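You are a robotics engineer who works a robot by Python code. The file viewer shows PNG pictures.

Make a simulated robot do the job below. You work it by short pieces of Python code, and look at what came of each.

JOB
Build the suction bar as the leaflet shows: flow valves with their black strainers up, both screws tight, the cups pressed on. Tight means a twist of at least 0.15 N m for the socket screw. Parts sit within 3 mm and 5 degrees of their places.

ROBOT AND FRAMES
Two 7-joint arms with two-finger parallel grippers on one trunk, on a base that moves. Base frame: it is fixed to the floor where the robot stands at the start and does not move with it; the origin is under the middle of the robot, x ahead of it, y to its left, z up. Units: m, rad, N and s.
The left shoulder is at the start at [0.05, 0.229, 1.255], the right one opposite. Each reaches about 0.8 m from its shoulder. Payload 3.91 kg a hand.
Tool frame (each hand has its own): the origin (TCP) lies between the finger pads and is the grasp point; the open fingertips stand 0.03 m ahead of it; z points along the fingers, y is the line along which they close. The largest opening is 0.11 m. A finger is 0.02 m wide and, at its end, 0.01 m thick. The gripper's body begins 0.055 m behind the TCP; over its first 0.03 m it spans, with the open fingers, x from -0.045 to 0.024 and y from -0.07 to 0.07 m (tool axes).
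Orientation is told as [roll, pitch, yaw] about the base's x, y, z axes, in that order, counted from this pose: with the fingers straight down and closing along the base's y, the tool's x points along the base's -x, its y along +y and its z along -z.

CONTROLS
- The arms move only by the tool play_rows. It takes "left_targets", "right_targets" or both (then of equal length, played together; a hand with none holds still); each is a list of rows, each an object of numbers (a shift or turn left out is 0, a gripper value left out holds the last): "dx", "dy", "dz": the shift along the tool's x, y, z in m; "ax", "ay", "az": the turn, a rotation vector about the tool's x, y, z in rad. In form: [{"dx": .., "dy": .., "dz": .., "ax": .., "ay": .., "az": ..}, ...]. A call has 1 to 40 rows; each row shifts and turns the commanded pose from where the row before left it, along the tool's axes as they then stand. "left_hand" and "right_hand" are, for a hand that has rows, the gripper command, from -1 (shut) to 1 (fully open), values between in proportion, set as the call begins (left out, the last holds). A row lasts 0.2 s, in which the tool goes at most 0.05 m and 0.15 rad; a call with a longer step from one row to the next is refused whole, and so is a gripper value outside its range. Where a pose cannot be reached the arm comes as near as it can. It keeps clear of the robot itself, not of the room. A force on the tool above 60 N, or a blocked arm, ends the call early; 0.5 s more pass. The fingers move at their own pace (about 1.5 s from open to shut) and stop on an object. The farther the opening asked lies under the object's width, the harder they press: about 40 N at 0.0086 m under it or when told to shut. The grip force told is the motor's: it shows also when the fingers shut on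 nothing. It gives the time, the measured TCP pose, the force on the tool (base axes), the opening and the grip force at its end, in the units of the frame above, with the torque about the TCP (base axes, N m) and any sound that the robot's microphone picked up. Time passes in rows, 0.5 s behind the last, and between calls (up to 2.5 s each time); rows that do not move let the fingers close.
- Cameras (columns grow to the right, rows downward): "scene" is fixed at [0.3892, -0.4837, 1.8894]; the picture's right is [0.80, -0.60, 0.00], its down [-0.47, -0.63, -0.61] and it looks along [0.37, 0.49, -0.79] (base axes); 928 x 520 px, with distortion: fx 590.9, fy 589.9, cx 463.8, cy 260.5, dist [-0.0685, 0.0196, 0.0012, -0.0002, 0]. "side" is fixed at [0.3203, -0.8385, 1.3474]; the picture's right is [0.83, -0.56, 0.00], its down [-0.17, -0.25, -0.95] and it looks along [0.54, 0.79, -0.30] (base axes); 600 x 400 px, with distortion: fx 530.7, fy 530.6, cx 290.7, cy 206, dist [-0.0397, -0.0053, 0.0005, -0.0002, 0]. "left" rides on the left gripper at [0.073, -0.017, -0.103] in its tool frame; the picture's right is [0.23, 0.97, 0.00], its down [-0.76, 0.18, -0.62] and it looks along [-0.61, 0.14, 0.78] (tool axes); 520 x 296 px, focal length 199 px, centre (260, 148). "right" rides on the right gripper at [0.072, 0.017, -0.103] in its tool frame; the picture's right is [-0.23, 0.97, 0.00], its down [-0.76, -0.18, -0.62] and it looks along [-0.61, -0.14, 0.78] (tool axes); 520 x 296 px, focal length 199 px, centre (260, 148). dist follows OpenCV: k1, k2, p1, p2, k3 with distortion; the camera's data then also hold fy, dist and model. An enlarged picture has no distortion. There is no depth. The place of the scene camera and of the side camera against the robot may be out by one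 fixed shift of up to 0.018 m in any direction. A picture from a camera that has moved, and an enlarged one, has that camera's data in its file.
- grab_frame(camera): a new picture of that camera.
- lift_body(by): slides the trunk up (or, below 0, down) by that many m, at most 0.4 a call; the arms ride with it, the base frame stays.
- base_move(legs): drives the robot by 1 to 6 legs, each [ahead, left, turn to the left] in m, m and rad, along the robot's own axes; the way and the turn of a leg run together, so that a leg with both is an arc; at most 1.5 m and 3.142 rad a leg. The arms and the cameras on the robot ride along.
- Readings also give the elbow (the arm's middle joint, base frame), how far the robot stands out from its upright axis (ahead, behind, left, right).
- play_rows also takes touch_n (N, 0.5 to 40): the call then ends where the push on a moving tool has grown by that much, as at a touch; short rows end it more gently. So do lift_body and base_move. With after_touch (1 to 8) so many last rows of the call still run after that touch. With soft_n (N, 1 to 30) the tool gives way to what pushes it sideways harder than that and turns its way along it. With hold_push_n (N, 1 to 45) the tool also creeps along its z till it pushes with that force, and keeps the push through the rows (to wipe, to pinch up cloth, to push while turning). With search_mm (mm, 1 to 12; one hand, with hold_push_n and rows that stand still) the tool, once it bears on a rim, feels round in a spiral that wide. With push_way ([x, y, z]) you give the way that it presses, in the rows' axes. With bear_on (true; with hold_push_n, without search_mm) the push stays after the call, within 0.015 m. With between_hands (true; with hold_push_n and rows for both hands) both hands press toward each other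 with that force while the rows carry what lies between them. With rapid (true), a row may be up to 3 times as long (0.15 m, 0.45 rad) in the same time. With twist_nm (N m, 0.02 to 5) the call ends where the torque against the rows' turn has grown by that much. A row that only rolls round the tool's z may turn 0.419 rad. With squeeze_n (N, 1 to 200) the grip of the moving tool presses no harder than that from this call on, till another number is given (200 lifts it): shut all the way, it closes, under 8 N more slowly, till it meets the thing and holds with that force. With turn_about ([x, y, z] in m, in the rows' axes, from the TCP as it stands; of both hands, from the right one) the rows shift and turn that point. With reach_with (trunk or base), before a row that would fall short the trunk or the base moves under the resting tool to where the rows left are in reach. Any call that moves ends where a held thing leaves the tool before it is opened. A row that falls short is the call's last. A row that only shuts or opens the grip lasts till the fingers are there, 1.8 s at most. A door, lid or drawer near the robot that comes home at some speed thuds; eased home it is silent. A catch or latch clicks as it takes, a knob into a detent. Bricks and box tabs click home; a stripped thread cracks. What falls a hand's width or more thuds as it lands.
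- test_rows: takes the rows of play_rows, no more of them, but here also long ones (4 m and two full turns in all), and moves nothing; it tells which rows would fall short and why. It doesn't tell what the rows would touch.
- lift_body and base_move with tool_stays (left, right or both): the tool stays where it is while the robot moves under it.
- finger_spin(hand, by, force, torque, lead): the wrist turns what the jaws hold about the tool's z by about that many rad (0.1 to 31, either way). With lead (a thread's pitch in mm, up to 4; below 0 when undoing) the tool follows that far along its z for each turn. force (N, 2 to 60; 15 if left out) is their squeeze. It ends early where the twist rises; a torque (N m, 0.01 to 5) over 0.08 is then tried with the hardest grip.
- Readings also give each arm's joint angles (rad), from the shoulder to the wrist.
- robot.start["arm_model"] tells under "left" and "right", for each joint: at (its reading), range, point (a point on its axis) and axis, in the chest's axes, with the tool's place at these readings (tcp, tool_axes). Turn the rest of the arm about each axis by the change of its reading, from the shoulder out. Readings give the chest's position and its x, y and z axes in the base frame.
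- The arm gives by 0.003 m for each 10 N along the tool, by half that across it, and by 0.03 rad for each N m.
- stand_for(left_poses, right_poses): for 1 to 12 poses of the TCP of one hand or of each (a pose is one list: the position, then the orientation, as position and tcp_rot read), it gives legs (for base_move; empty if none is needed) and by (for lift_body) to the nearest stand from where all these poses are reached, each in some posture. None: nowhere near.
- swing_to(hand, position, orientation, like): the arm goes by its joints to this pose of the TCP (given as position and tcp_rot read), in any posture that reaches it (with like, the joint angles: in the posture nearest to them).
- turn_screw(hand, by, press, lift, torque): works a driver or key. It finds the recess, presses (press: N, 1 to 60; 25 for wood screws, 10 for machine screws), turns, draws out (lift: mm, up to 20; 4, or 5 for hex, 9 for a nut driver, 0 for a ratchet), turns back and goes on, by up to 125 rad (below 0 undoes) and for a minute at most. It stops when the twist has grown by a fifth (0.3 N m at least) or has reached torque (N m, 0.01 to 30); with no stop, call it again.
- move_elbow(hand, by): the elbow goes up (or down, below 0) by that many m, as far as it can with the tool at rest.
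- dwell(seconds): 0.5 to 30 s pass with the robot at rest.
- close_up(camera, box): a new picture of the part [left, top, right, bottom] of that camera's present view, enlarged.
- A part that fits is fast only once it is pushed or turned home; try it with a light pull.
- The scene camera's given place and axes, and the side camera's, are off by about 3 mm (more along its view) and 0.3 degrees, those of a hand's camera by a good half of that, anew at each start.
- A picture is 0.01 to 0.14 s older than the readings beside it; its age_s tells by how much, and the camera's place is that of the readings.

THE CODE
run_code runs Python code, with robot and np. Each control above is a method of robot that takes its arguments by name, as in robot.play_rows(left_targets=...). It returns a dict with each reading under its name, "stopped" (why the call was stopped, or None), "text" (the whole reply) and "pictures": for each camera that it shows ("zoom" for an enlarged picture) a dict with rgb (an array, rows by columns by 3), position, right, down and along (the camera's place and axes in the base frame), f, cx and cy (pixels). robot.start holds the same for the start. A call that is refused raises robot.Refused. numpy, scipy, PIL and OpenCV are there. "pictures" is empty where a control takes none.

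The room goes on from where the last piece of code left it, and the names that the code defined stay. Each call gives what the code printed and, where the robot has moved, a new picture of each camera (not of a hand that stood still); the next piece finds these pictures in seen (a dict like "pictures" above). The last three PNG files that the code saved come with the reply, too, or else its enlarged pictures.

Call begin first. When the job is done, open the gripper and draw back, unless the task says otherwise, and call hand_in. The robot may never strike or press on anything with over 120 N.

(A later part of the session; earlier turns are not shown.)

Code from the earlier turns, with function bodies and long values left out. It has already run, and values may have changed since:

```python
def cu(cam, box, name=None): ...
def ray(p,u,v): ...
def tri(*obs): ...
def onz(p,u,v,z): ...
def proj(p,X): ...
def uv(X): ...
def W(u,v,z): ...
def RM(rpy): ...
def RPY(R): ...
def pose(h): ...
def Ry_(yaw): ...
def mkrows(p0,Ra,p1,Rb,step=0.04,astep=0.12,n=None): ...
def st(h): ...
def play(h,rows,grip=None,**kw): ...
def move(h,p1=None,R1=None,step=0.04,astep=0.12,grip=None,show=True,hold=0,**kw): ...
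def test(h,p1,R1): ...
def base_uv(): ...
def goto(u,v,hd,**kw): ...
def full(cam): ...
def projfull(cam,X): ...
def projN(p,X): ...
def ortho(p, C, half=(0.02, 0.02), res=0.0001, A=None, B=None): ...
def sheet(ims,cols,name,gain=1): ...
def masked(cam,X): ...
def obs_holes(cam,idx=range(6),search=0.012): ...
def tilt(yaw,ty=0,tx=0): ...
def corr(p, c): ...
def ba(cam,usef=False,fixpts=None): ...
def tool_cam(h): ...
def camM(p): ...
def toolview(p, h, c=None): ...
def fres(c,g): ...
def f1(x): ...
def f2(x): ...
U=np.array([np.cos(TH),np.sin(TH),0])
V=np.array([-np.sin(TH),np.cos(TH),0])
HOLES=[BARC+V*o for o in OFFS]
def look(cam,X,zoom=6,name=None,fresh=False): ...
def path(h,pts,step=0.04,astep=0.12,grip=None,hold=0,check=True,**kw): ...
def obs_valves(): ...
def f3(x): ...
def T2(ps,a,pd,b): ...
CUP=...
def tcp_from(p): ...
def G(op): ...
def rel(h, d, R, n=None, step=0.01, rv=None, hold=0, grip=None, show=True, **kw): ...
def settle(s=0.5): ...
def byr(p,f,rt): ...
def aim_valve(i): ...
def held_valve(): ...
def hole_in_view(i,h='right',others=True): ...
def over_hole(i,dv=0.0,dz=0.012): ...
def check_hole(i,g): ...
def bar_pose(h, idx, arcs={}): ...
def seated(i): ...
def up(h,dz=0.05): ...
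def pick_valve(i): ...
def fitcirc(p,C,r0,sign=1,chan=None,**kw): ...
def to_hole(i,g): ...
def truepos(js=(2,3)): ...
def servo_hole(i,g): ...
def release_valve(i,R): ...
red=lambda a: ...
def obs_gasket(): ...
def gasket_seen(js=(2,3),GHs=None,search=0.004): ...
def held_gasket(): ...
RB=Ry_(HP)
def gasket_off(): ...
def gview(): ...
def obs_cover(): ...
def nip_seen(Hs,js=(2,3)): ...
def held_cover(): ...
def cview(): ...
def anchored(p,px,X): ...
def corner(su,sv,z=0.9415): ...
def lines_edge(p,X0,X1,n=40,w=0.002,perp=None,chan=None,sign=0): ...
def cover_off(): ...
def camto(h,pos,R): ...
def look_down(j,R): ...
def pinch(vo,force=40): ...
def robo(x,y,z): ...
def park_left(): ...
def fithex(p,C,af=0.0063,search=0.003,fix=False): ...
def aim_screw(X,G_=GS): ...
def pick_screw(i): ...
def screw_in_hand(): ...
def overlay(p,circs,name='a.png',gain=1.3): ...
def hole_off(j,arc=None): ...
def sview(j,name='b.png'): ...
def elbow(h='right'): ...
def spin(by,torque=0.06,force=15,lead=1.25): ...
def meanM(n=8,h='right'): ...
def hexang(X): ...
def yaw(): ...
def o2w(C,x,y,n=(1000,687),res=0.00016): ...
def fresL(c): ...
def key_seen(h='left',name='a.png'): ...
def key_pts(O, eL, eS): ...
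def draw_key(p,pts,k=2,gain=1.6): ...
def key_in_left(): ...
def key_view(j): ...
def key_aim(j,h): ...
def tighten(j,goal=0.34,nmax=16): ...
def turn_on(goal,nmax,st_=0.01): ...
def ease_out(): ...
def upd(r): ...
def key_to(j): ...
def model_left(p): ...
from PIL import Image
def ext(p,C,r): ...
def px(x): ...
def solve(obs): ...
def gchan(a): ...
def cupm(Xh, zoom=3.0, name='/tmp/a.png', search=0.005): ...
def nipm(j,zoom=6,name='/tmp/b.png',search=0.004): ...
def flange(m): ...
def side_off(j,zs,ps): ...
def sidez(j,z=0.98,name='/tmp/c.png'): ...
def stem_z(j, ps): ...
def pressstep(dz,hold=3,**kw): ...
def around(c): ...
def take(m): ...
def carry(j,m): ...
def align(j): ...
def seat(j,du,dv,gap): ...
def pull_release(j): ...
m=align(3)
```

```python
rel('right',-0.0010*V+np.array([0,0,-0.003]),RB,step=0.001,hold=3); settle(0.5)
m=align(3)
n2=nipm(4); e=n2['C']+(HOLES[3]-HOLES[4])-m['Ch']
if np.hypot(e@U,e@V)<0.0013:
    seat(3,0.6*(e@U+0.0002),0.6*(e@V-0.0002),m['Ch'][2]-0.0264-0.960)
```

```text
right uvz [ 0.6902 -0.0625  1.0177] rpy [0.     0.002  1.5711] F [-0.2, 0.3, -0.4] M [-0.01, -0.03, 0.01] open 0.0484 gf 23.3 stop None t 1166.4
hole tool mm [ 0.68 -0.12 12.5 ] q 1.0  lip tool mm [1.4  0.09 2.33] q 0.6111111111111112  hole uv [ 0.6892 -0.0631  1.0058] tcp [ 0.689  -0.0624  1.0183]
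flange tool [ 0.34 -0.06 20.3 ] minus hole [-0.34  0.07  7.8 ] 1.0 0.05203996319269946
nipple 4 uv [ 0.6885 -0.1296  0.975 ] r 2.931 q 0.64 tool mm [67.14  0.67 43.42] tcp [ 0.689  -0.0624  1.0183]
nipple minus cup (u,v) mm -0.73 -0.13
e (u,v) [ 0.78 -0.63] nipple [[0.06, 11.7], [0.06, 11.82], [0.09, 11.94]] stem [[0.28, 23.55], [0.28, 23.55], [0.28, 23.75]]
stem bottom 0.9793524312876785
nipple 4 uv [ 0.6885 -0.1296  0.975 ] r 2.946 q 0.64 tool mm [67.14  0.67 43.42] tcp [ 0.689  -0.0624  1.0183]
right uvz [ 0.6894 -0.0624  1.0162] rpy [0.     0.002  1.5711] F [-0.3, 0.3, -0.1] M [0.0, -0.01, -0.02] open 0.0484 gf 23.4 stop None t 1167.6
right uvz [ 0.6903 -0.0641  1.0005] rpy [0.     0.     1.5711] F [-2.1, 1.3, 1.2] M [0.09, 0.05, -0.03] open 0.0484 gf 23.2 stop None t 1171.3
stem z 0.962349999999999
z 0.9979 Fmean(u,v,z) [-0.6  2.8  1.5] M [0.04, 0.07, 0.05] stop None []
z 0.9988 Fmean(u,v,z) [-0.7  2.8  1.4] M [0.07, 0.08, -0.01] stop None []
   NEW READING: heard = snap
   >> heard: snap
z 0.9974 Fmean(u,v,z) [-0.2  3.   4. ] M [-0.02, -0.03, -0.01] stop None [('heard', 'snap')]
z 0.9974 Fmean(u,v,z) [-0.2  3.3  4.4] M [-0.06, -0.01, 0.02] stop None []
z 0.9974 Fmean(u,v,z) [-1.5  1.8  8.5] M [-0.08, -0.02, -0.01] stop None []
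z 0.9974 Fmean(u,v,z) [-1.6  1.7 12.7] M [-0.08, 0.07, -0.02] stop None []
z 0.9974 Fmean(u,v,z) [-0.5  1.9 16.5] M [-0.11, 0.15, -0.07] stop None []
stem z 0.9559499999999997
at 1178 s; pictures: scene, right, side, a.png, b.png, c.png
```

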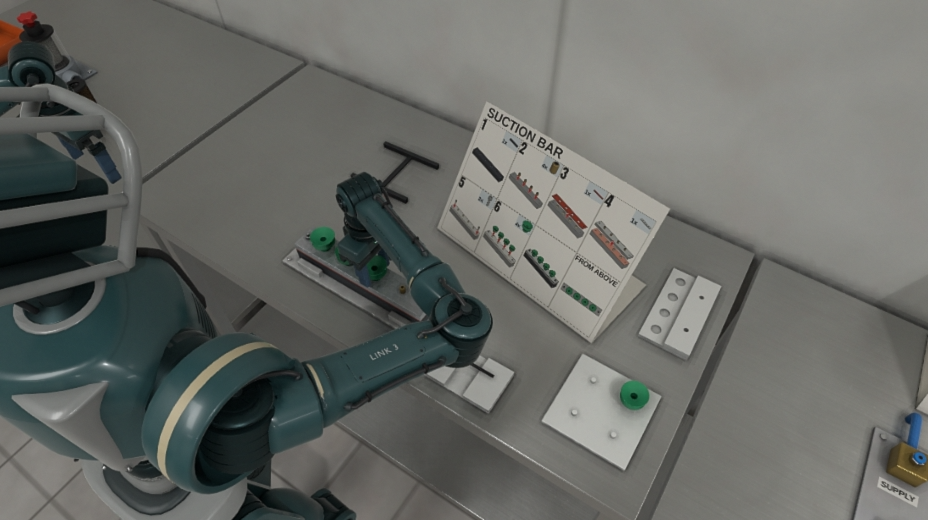

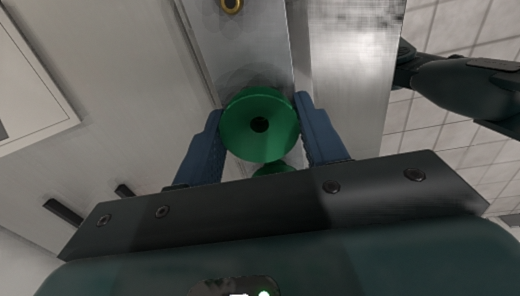

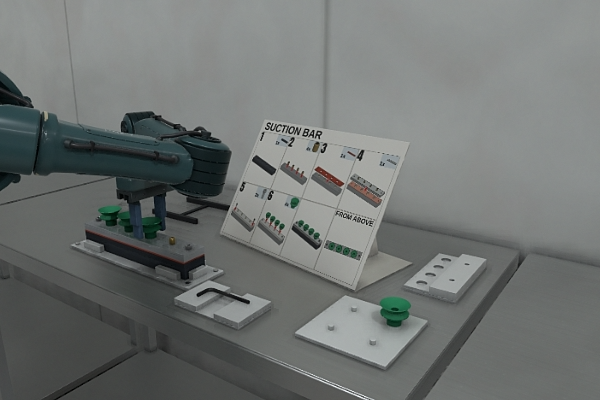

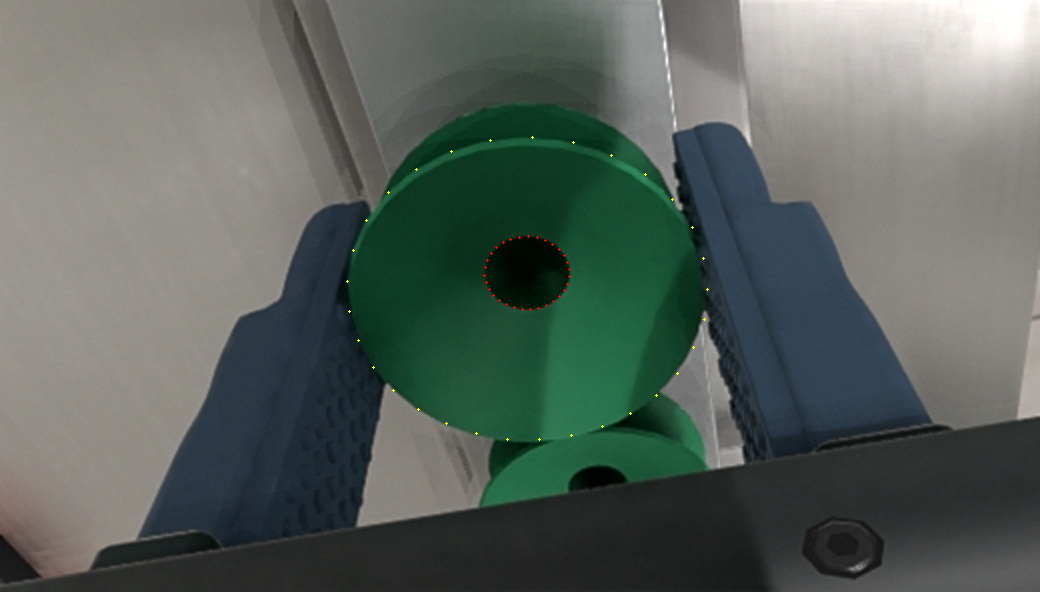

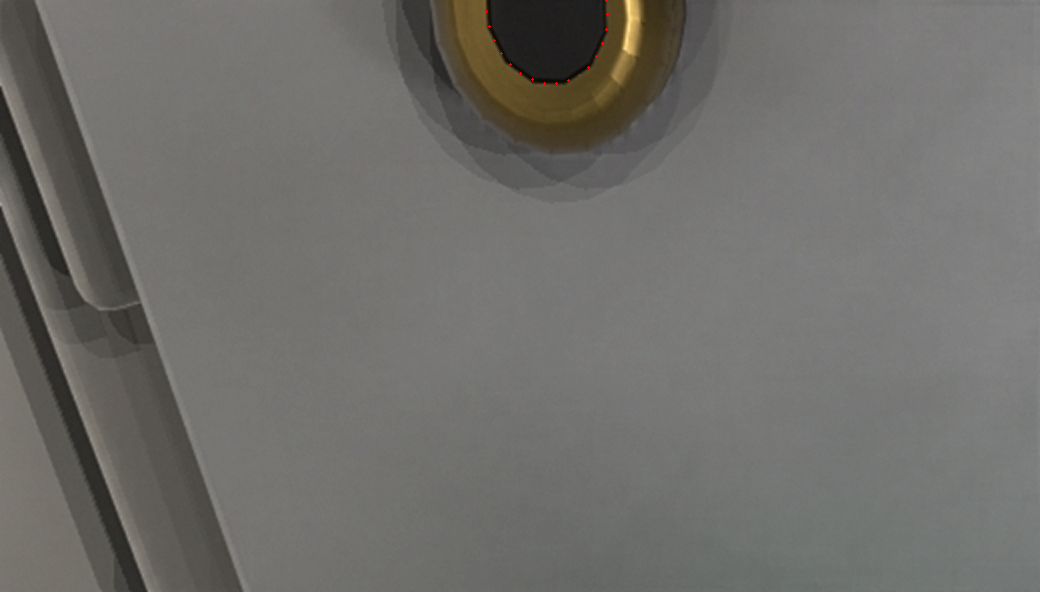

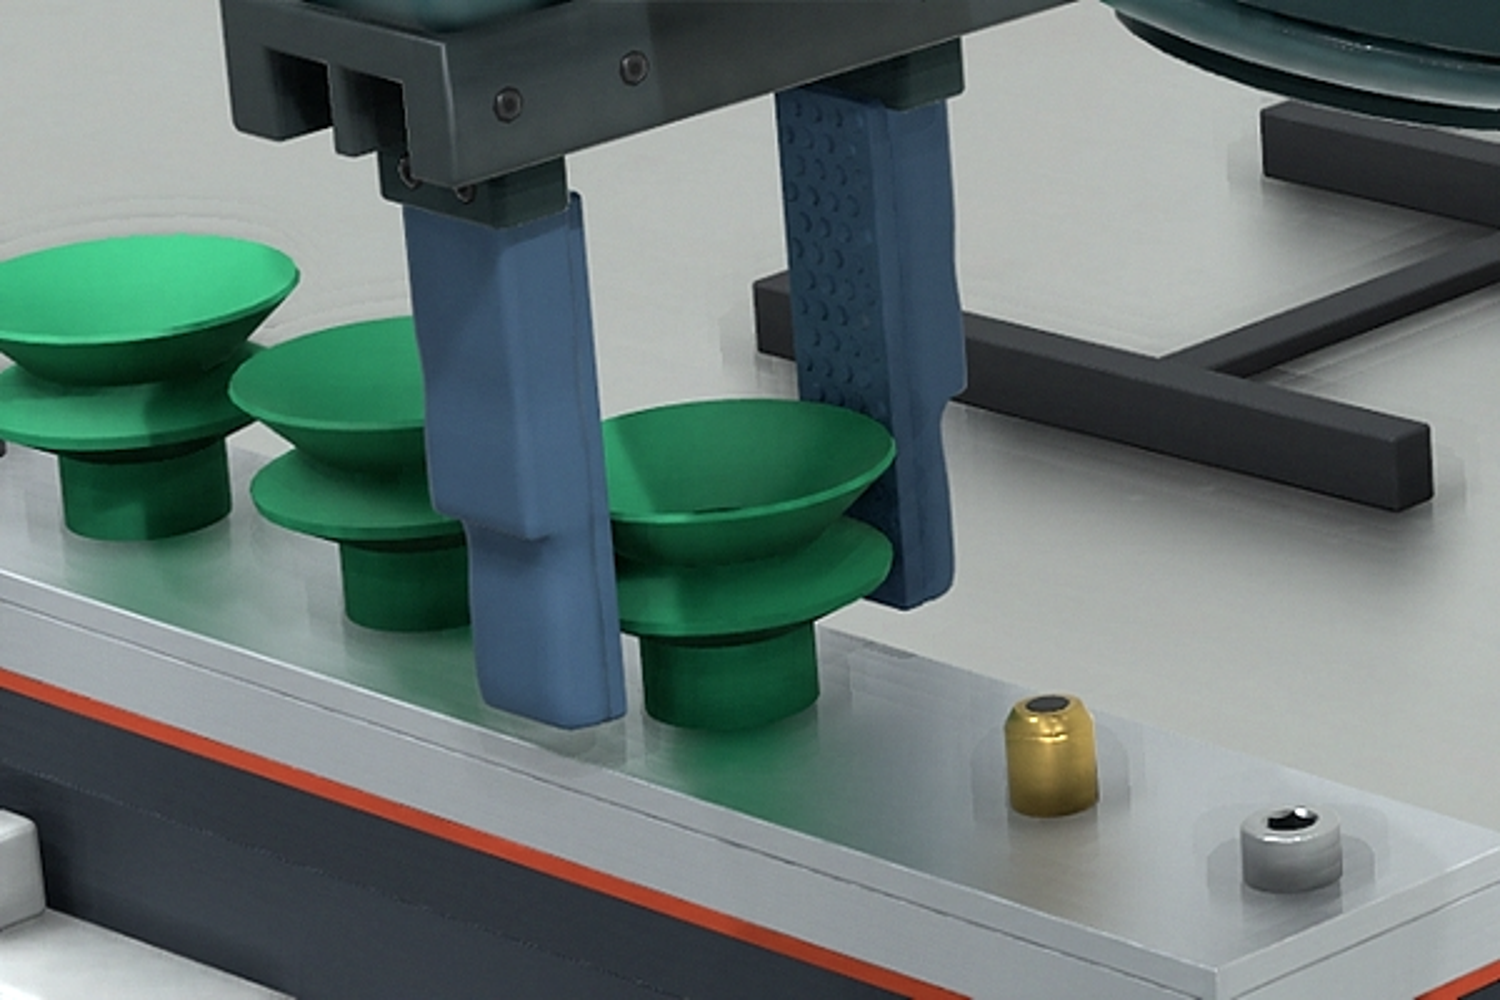

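```python
pull_release(3)
m=around(CUP[2])
```

```text
z 0.9974 Fmean(u,v,z) [1.8 2.1 6.2] M [-0.01, 0.03, -0.01] stop None []
z 0.9974 Fmean(u,v,z) [1.6 2.7 2.8] M [0.0, -0.01, 0.0] stop None []
z 0.9974 Fmean(u,v,z) [1.8 2.6 2.3] M [0.01, 0.01, -0.01] stop None []
z 0.9974 Fmean(u,v,z) [1.5 4.6 0.2] M [0.04, -0.05, -0.01] stop None []
z 0.9974 Fmean(u,v,z) [ 1.9  5.2 -3.3] M [0.06, -0.07, -0.02] stop None []
stem z under pull 0.9598999999999993
z 0.9974 Fmean(u,v,z) [1.3 3.9 4.8] M [0.0, 0.04, -0.04] stop None []
right uvz [ 0.6894 -0.0629  0.9974] rpy [-0.001   0.003   1.5701] F [0.8, 0.5, -0.6] M [-0.04, 0.0, 0.01] open 0.0646 gf 0.1 stop None t 1186.8
right uvz [ 0.6888 -0.0648  1.0746] rpy [-0.001   0.003   1.5701] F [0.2, -1.0, -0.1] M [-0.02, -0.02, 0.02] open 0.0646 gf 0.1 stop None t 1189.1
stem z 0.9604499999999992
right uvz [ 0.7493 -0.5884  1.0652] rpy [0.     0.     1.5711] F [0.4, 0.1, -0.3] M [0.04, 0.0, 0.01] open 0.0596 gf 0.1 stop None t 1193.0
   elbow [ 0.4725 -0.4787  1.233 ] q [1.41, 1.021, -1.199, 0.726, 1.34, -1.663, -1.885]
right uvz [ 0.7454 -0.5903  1.0107] rpy [-0.     -0.002   1.5731] F [-0.6, 0.4, 0.7] M [0.01, -0.01, 0.0] open 0.0596 gf 0.0 stop None t 1194.7
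   elbow [ 0.4687 -0.4739  1.2095] q [1.285, 1.012, -1.18, 0.703, 1.367, -1.55, -1.902]
hole tool mm [-2.04  1.46 78.26] q 1.0  lip tool mm [-1.61  1.59 67.91] q 0.6527777777777778  hole uv [ 0.7453 -0.5886  0.9328] tcp [ 0.7467 -0.5909  1.0111]
right uvz [ 0.7444 -0.5871  0.981 ] rpy [-0.     -0.002   1.5731] F [0.4, -0.5, -0.7] M [-0.02, -0.04, -0.03] open 0.0596 gf 0.1 stop None t 1197.1
hole tool mm [ 0.83 -0.16 47.87] q 1.0  lip tool mm [ 0.69 -0.26 38.54] q 0.6111111111111112  hole uv [ 0.7459 -0.5893  0.9342] tcp [ 0.7457 -0.5886  0.982 ]
right uvz [ 0.7436 -0.5894  0.9461] rpy [-0.     -0.002   1.5731] F [0.3, -0.1, 0.5] M [0.02, -0.02, -0.02] open 0.0596 gf 0.0 stop None t 1200.0
hole tool mm [-0.8  -1.64 13.2 ] q 1.0  lip tool mm [-0.15 -1.47  3.25] q 0.7222222222222222  hole uv [ 0.7463 -0.5887  0.934 ] tcp [ 0.7446 -0.5895  0.9472]
flange tool [-1.11 -1.64 21.  ] minus hole [-0.3 -0.   7.8] 1.0 0.021792496537267544
at 1201 s; pictures: scene, right, side, b.png, c.png, a.png
```

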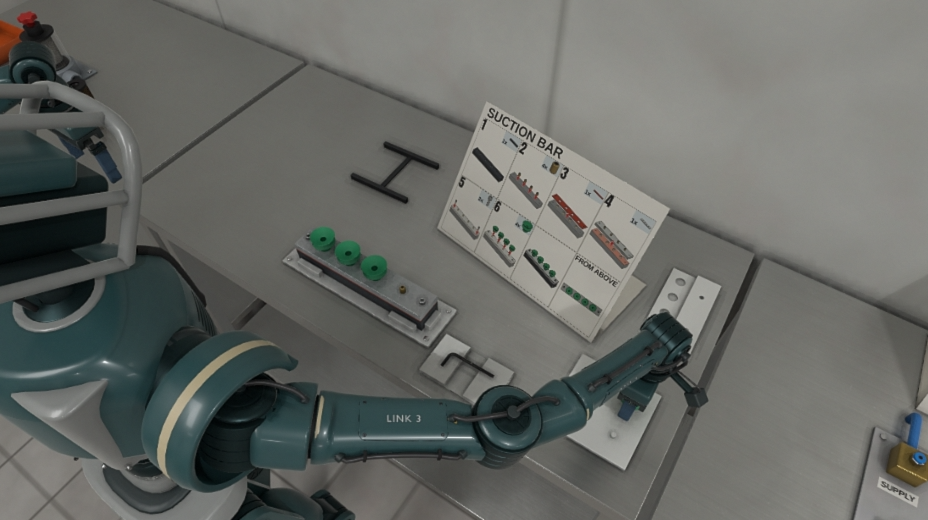

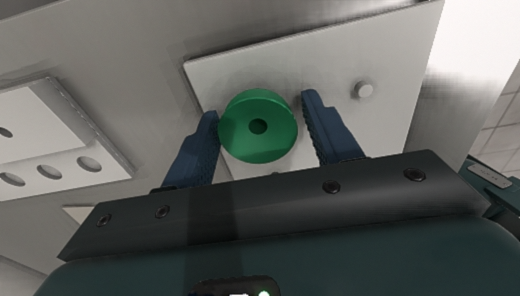

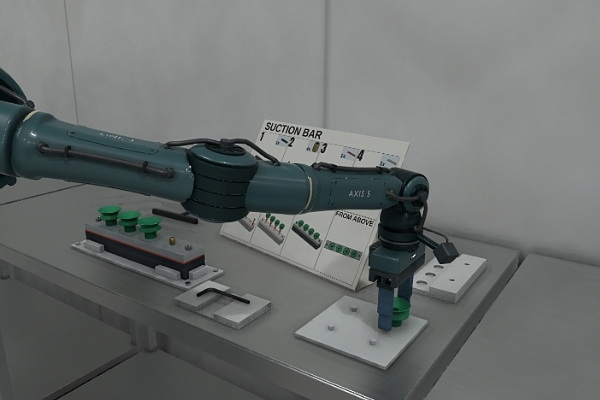

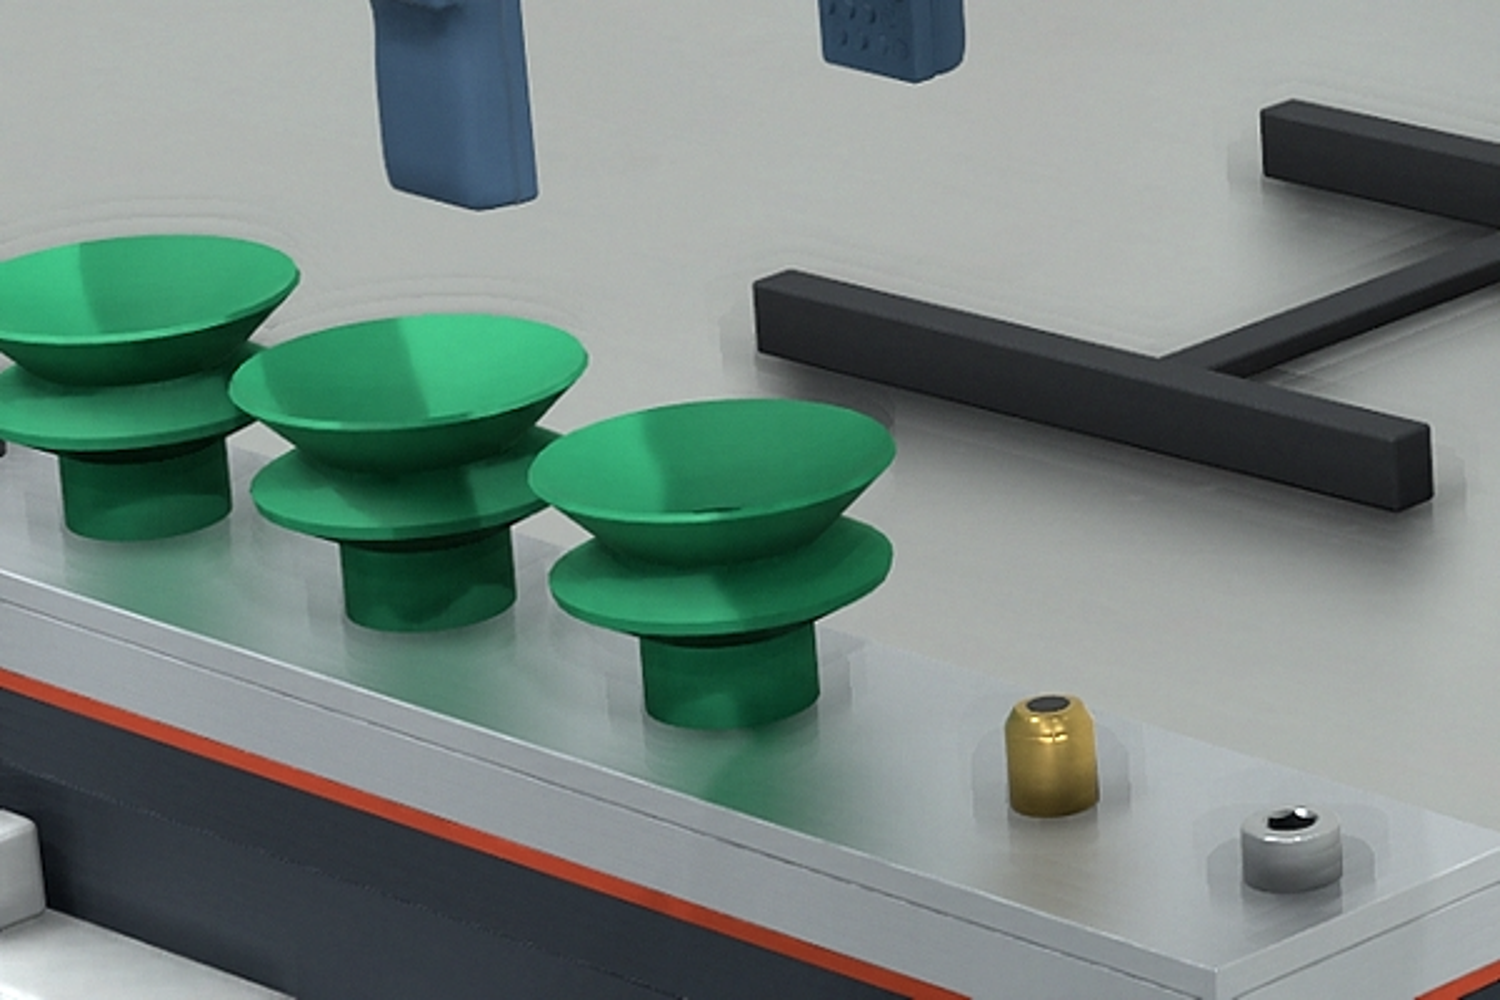

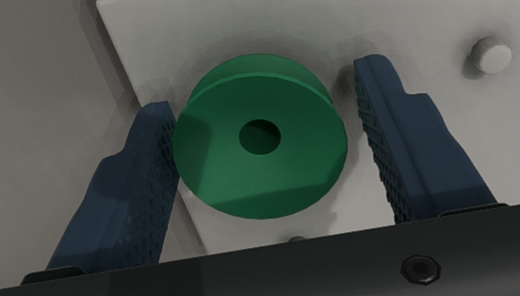

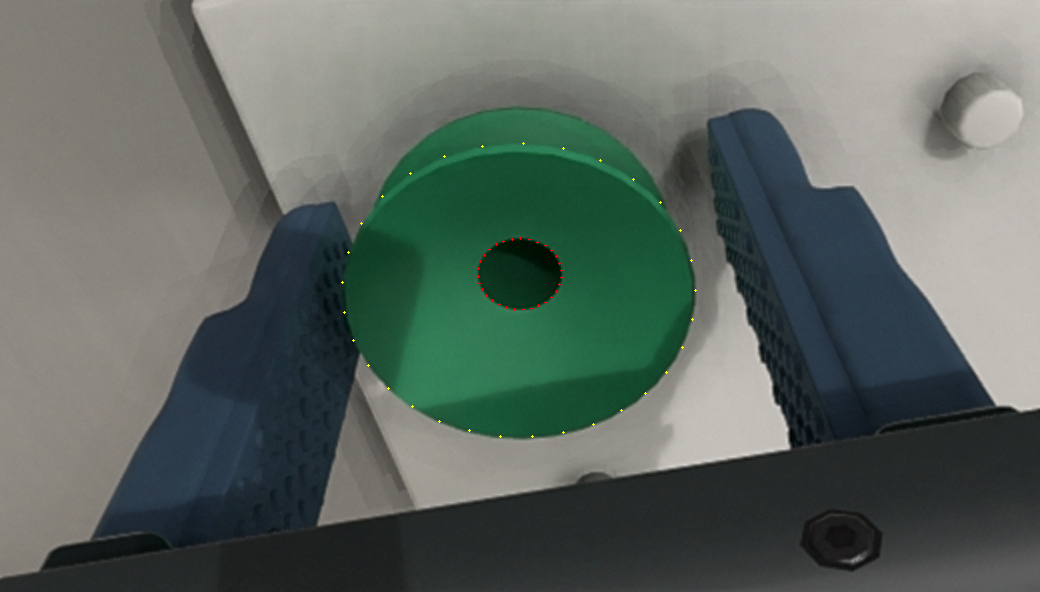

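```python
m=take(m); carry(4,m); m=align(4)
def screwm(name='/tmp/b.png'):
    X=np.array([HOLES[5][0],HOLES[5][1],0.968])
    full('right'); p=look('right',X,6,name='/tmp/d.png',fresh=True)
    fs=[fitcirc(p,X,0.0032,search=0.003,dr=0.0008)]
    for f in fs:
        if f: print(uv(f['C']),f['r'],f['q'])
    overlay(p,[(f['C'],f['r'],(255,0,0)) for f in fs if f],name=name); return fs[0]
fs=screwm()
e=fs['C']+(HOLES[4]-HOLES[5])-m['Ch']; print('nipple minus cup',e@U*1000,e@V*1000)
ps=sidez(4)
```

```text
right uvz [ 0.7466 -0.5881  0.9472] rpy [-0.     -0.002   1.5731] F [0.4, 0.0, 0.2] M [0.0, 0.01, -0.04] open 0.0596 gf 0.1 stop None t 1201.6
hole tool mm [ 0.36  0.36 14.23] q 1.0  lip tool mm [0.31 0.3  4.93] q 0.6527777777777778  hole uv [ 0.7454 -0.5889  0.9341] tcp [ 0.7457 -0.5885  0.9484]
right uvz [ 0.7466 -0.5882  0.9472] rpy [-0.     -0.002   1.5731] F [0.6, 0.4, -1.0] M [0.02, 0.0, -0.03] open 0.0486 gf 23.1 stop None t 1204.1
right uvz [ 0.7453 -0.5881  0.9666] rpy [-0.     -0.002   1.5731] F [0.2, -0.1, -0.4] M [-0.02, 0.01, -0.01] open 0.0486 gf 22.7 stop None t 1206.0
hole tool mm [ 0.38 -0.12 14.09] q 1.0  lip tool mm [ 0.6  -0.22  4.66] q 0.5555555555555556  hole uv [ 0.7466 -0.589   0.9523] tcp [ 0.7465 -0.5887  0.9664]
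flange tool [ 0.04 -0.07 21.89] minus hole [-0.33  0.05  7.8 ] 1.0 0.021968778263535896
right uvz [ 0.7457 -0.5882  1.0771] rpy [-0.     -0.002   1.5731] F [0.4, -0.7, 0.1] M [-0.02, -0.01, 0.01] open 0.0486 gf 24.0 stop None t 1208.1
   elbow [ 0.4675 -0.4797  1.2366] q [1.412, 1.033, -1.164, 0.745, 1.318, -1.693, -1.885]
right uvz [ 0.6918 -0.1309  1.08  ] rpy [-0.001   0.001   1.5711] F [0.2, -0.1, 0.0] M [0.02, 0.0, -0.02] open 0.0486 gf 23.0 stop None t 1211.5
   elbow [ 0.5504 -0.3877  1.212 ] q [1.375, 0.63, -1.274, 1.801, 1.456, -1.78, -0.428]
right uvz [ 0.69   -0.1297  1.0755] rpy [-0.001   0.001   1.5711] F [-0.6, -0.5, -0.5] M [0.01, 0.0, 0.01] open 0.0486 gf 22.7 stop None t 1212.1
   elbow [ 0.5515 -0.3897  1.2077] q [1.368, 0.632, -1.278, 1.808, 1.449, -1.775, -0.424]
nipple 4 uv [ 0.6896 -0.13    0.975 ] r 2.853 q 1.0 tool mm [  0.36   1.1  102.25] tcp [ 0.6906 -0.1297  1.0772]
right uvz [ 0.6891 -0.1299  1.0214] rpy [-0.      0.001   1.5711] F [-1.1, -0.5, -0.9] M [0.02, 0.0, 0.04] open 0.0486 gf 23.7 stop None t 1215.5
hole tool mm [ 0.31 -0.11 14.21] q 1.0  lip tool mm [ 0.73 -0.13  4.57] q 0.625  hole uv [ 0.6883 -0.1298  1.0073] tcp [ 0.6882 -0.1295  1.0215]
flange tool [ 0.07 -0.03 22.01] minus hole [-0.23  0.08  7.8 ] 1.0 0.058210559516094426
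e (u,v) [ 0.75 -0.66] nipple [[-0.15, 11.64], [-0.13, 11.79], [-0.18, 11.88]] stem [[-0.2, 23.6], [-0.15, 23.6], [-0.2, 23.7]]
stem bottom 0.9808782472590711
[ 0.6885 -0.1758  0.968 ] 0.003173612867673895 0.8055555555555556
nipple minus cup 0.17764476560276318 0.3951670703417618
at 1216 s; pictures: scene, right, side, d.png, b.png, c.png
```

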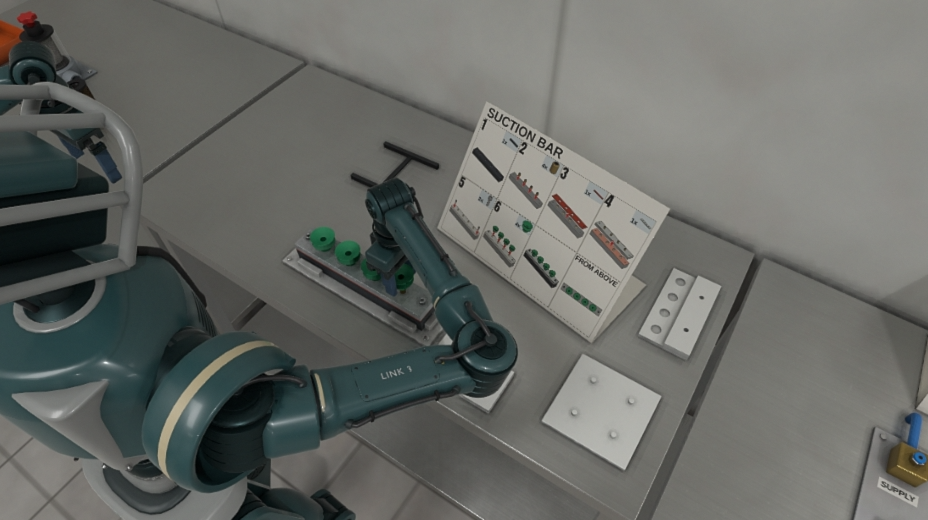

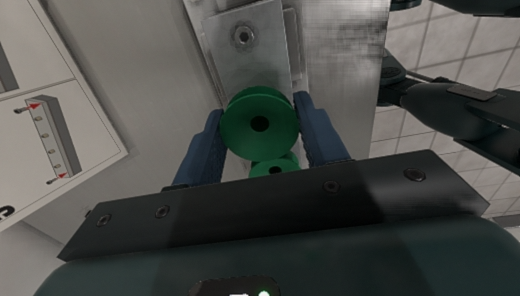

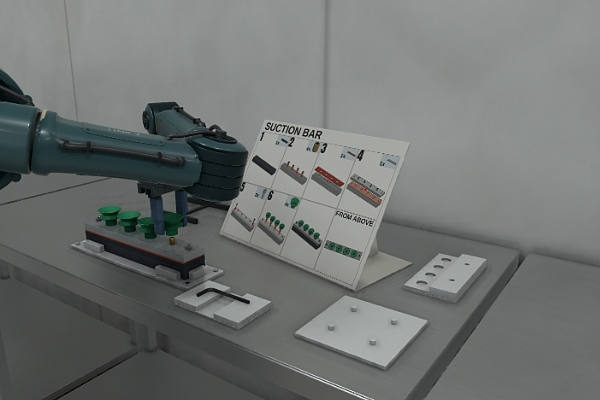

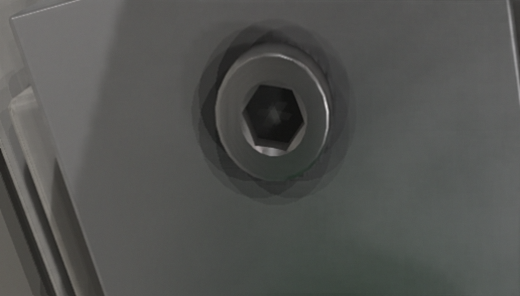

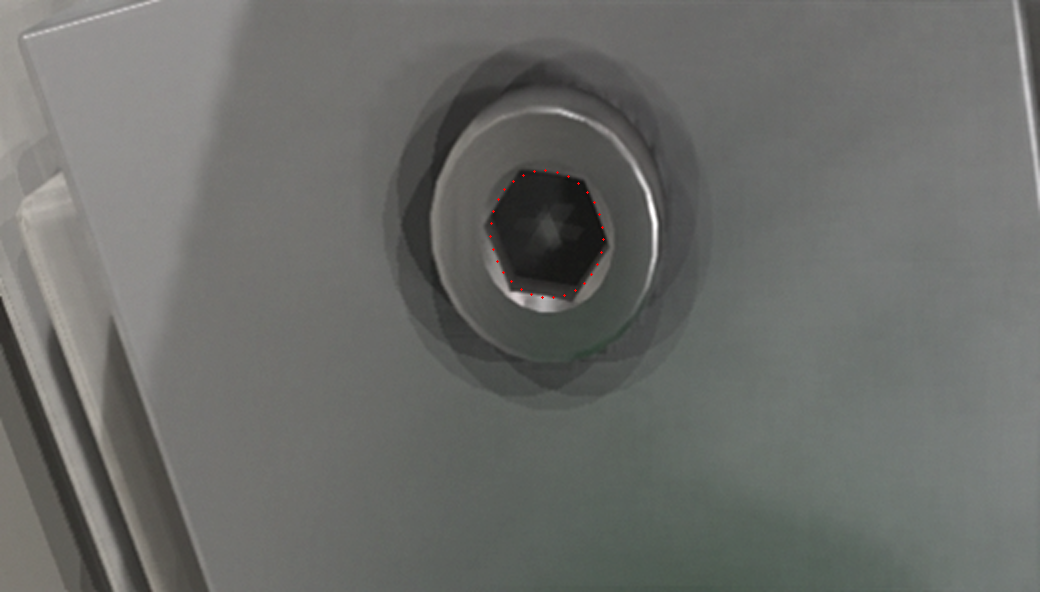

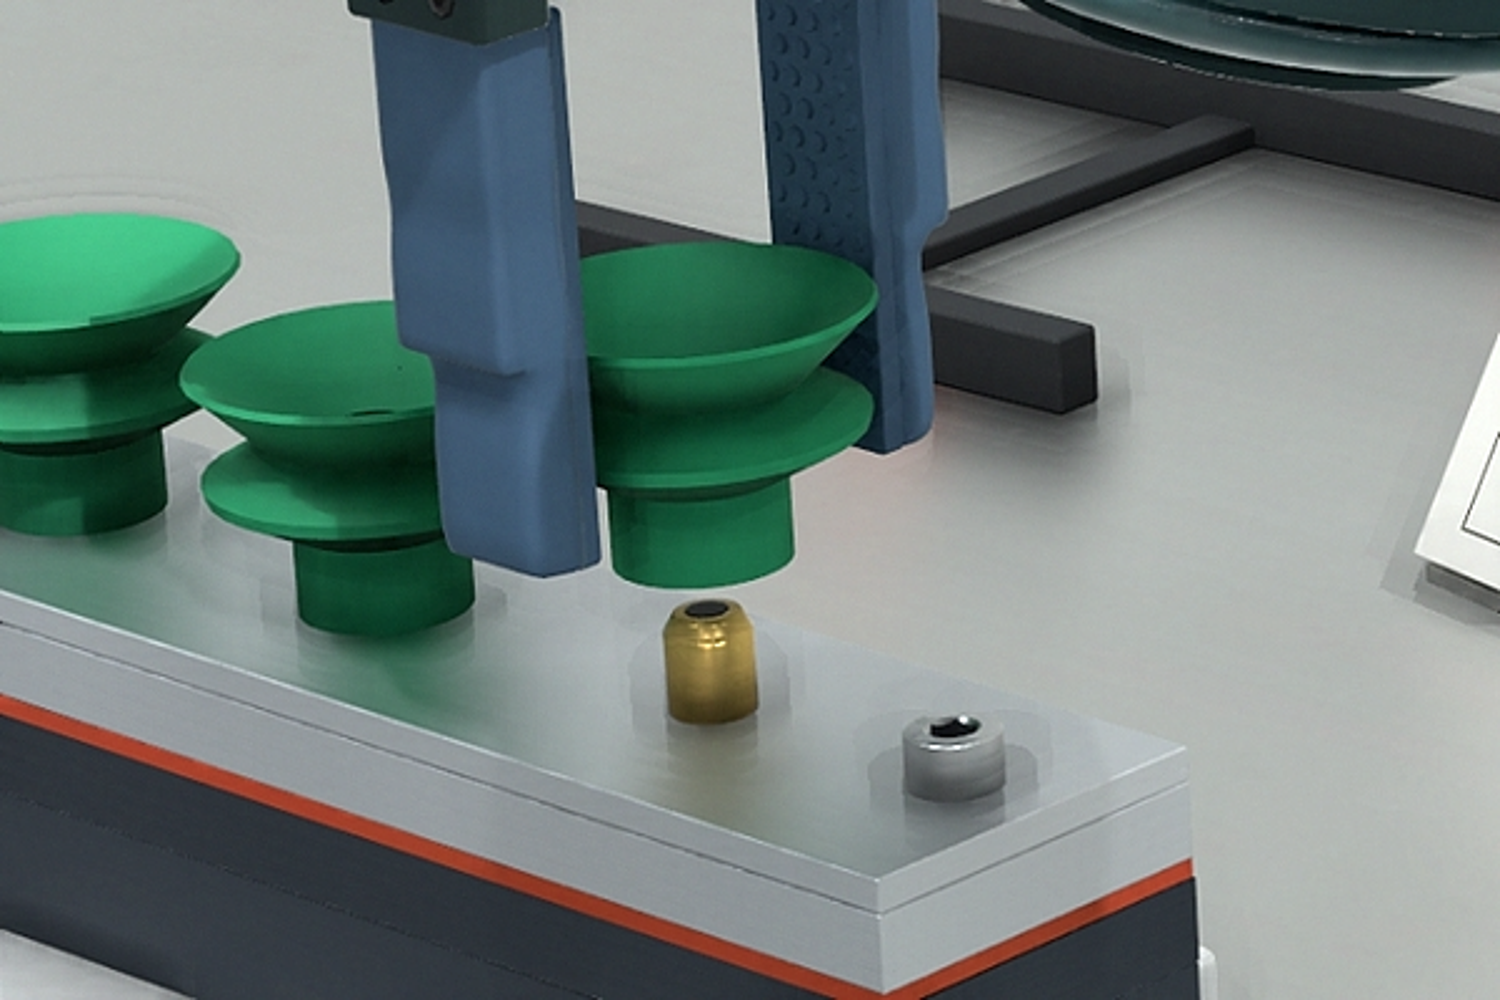

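```python
seat(4,0.0002,0.0002,m['Ch'][2]-0.0264-0.960)
```

```text
right uvz [ 0.6881 -0.1293  1.0202] rpy [-0.001   0.001   1.5711] F [-0.3, -0.4, 0.1] M [0.03, -0.01, 0.02] open 0.0486 gf 22.9 stop None t 1216.7
right uvz [ 0.6894 -0.1299  1.0028] rpy [-0.005  -0.002   1.5711] F [1.3, 1.3, 1.7] M [0.1, -0.1, 0.01] open 0.0486 gf 22.5 stop None t 1220.9
stem z 0.962849999999999
z 1.0002 Fmean(u,v,z) [0.9 0.5 0.7] M [0.03, -0.05, -0.01] stop None []
   NEW READING: heard = snap
   >> heard: snap
z 0.9999 Fmean(u,v,z) [ 1.4 -1.1  0.8] M [0.03, -0.14, 0.01] stop None [('heard', 'snap')]
z 0.9999 Fmean(u,v,z) [ 2.4 -1.5  0.3] M [0.04, -0.15, -0.02] stop None []
z 0.9999 Fmean(u,v,z) [ 1.  -3.   3.6] M [0.04, -0.08, 0.02] stop None []
z 0.9999 Fmean(u,v,z) [ 0.8 -3.1  8.3] M [-0.03, -0.08, 0.03] stop None []
z 0.9999 Fmean(u,v,z) [ 2.  -2.   9.8] M [0.0, -0.04, 0.02] stop None []
z 0.9999 Fmean(u,v,z) [ 1.4 -3.1 16.2] M [-0.1, 0.03, 0.0] stop None []
stem z 0.9586999999999994
at 1228 s; pictures: scene, right, side, c.png
```

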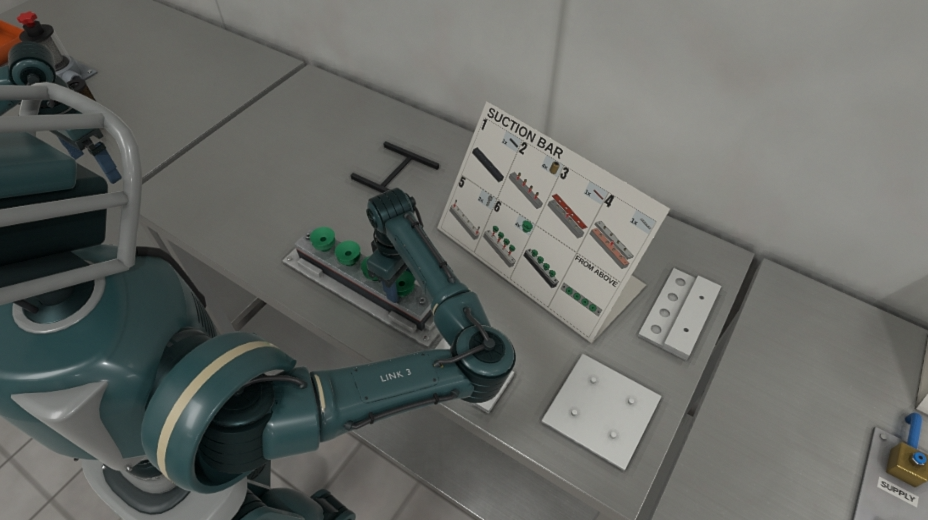

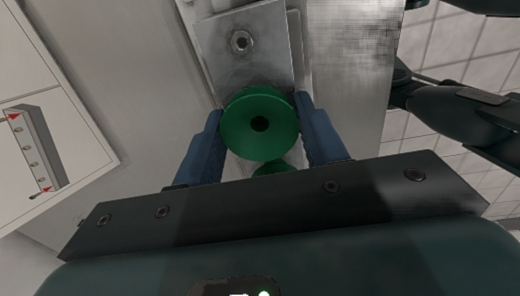

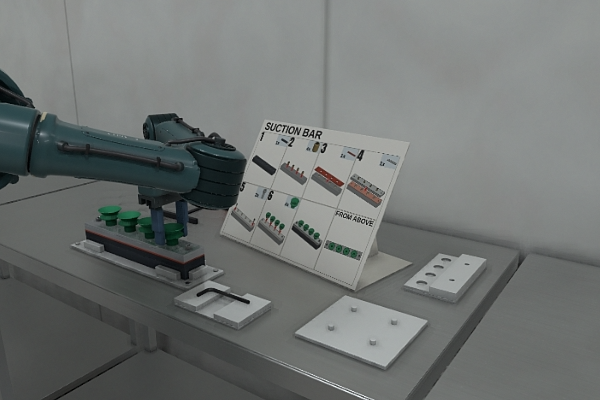

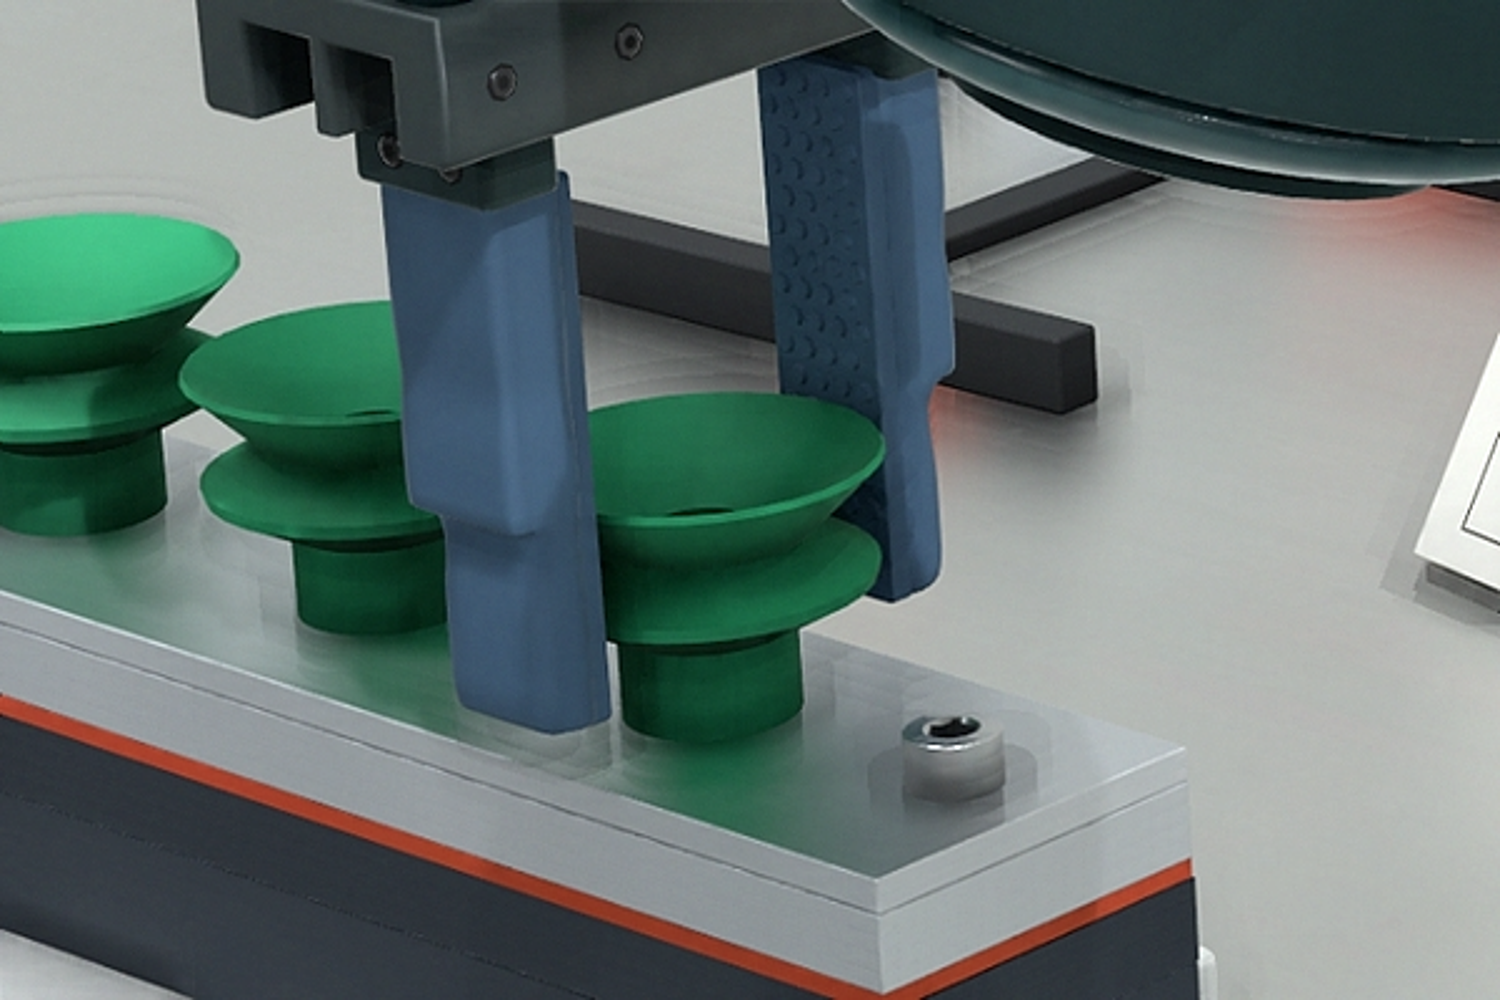

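```python
pull_release(4)
path('right',[(W(0.66,-0.20,1.16),RB),(W(0.56,-0.36,1.20),Ry_(0.6))],step=0.03,grip=1.0,hold=2)
settle(1.0)
for j in range(1,5):
    ps=sidez(j,name='/tmp/d.png'); print(j,'stem z',stem_z(j,ps))
full('side'); ps=look('side',W(0.69,-0.03,0.955),3.6,name='/tmp/a.png',fresh=True)
Image.fromarray(np.clip(ps['rgb']*1.6,0,255).astype(np.uint8)).resize((1500,1000),Image.BICUBIC).save('/tmp/a.png')
full('scene'); pc=look('scene',W(0.69,-0.03,0.965),4,name='/tmp/b.png',fresh=True)
Image.fromarray(np.clip(pc['rgb']*1.4,0,255).astype(np.uint8)).resize((1856,1040),Image.BICUBIC).save('/tmp/b.png')
```

```text
z 0.9999 Fmean(u,v,z) [ 1.2 -2.3  3.6] M [0.0, -0.07, -0.01] stop None []
z 0.9999 Fmean(u,v,z) [-0.1 -1.5  3.7] M [0.02, -0.09, -0.01] stop None []
z 0.9999 Fmean(u,v,z) [ 0.2 -0.8  2.1] M [0.1, -0.11, -0.04] stop None []
z 0.9999 Fmean(u,v,z) [ 1.4 -2.7  0.5] M [0.05, -0.14, -0.04] stop None []
z 0.9999 Fmean(u,v,z) [ 3.3 -1.1 -2. ] M [0.05, -0.15, 0.01] stop None []
z 0.9999 Fmean(u,v,z) [ 3.6 -0.8 -4. ] M [0.1, -0.2, 0.03] stop None []
stem z under pull 0.9585999999999995
z 0.9999 Fmean(u,v,z) [ 1.3 -2.6  0.8] M [0.03, -0.15, 0.01] stop None []
right uvz [ 0.6895 -0.1282  0.9996] rpy [0.001  0.006  1.5721] F [-0.4, 0.3, -0.1] M [0.04, 0.01, 0.03] open 0.0632 gf 0.0 stop None t 1236.4
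right uvz [ 0.6893 -0.1277  1.0762] rpy [0.001  0.007  1.5701] F [-0.4, -0.9, -1.0] M [-0.03, -0.01, 0.01] open 0.0632 gf 0.0 stop None t 1238.8
stem z 0.9596499999999993
right uvz [ 0.5602 -0.361   1.1978] rpy [ 0.006  -0.006   0.6021] F [0.0, 0.4, -0.5] M [0.01, -0.01, -0.01] open 0.11 gf 0.1 stop None t 1242.0
   elbow [ 0.3437 -0.5307  1.266 ] q [1.632, 1.478, -1.155, 2.14, 1.85, -1.957, 0.126]
1 stem z 0.9606999999999992
2 stem z 0.9604999999999992
3 stem z 0.9604499999999992
4 stem z 0.9587499999999994
at 1243 s; pictures: scene, right, side, d.png, a.png, b.png
```

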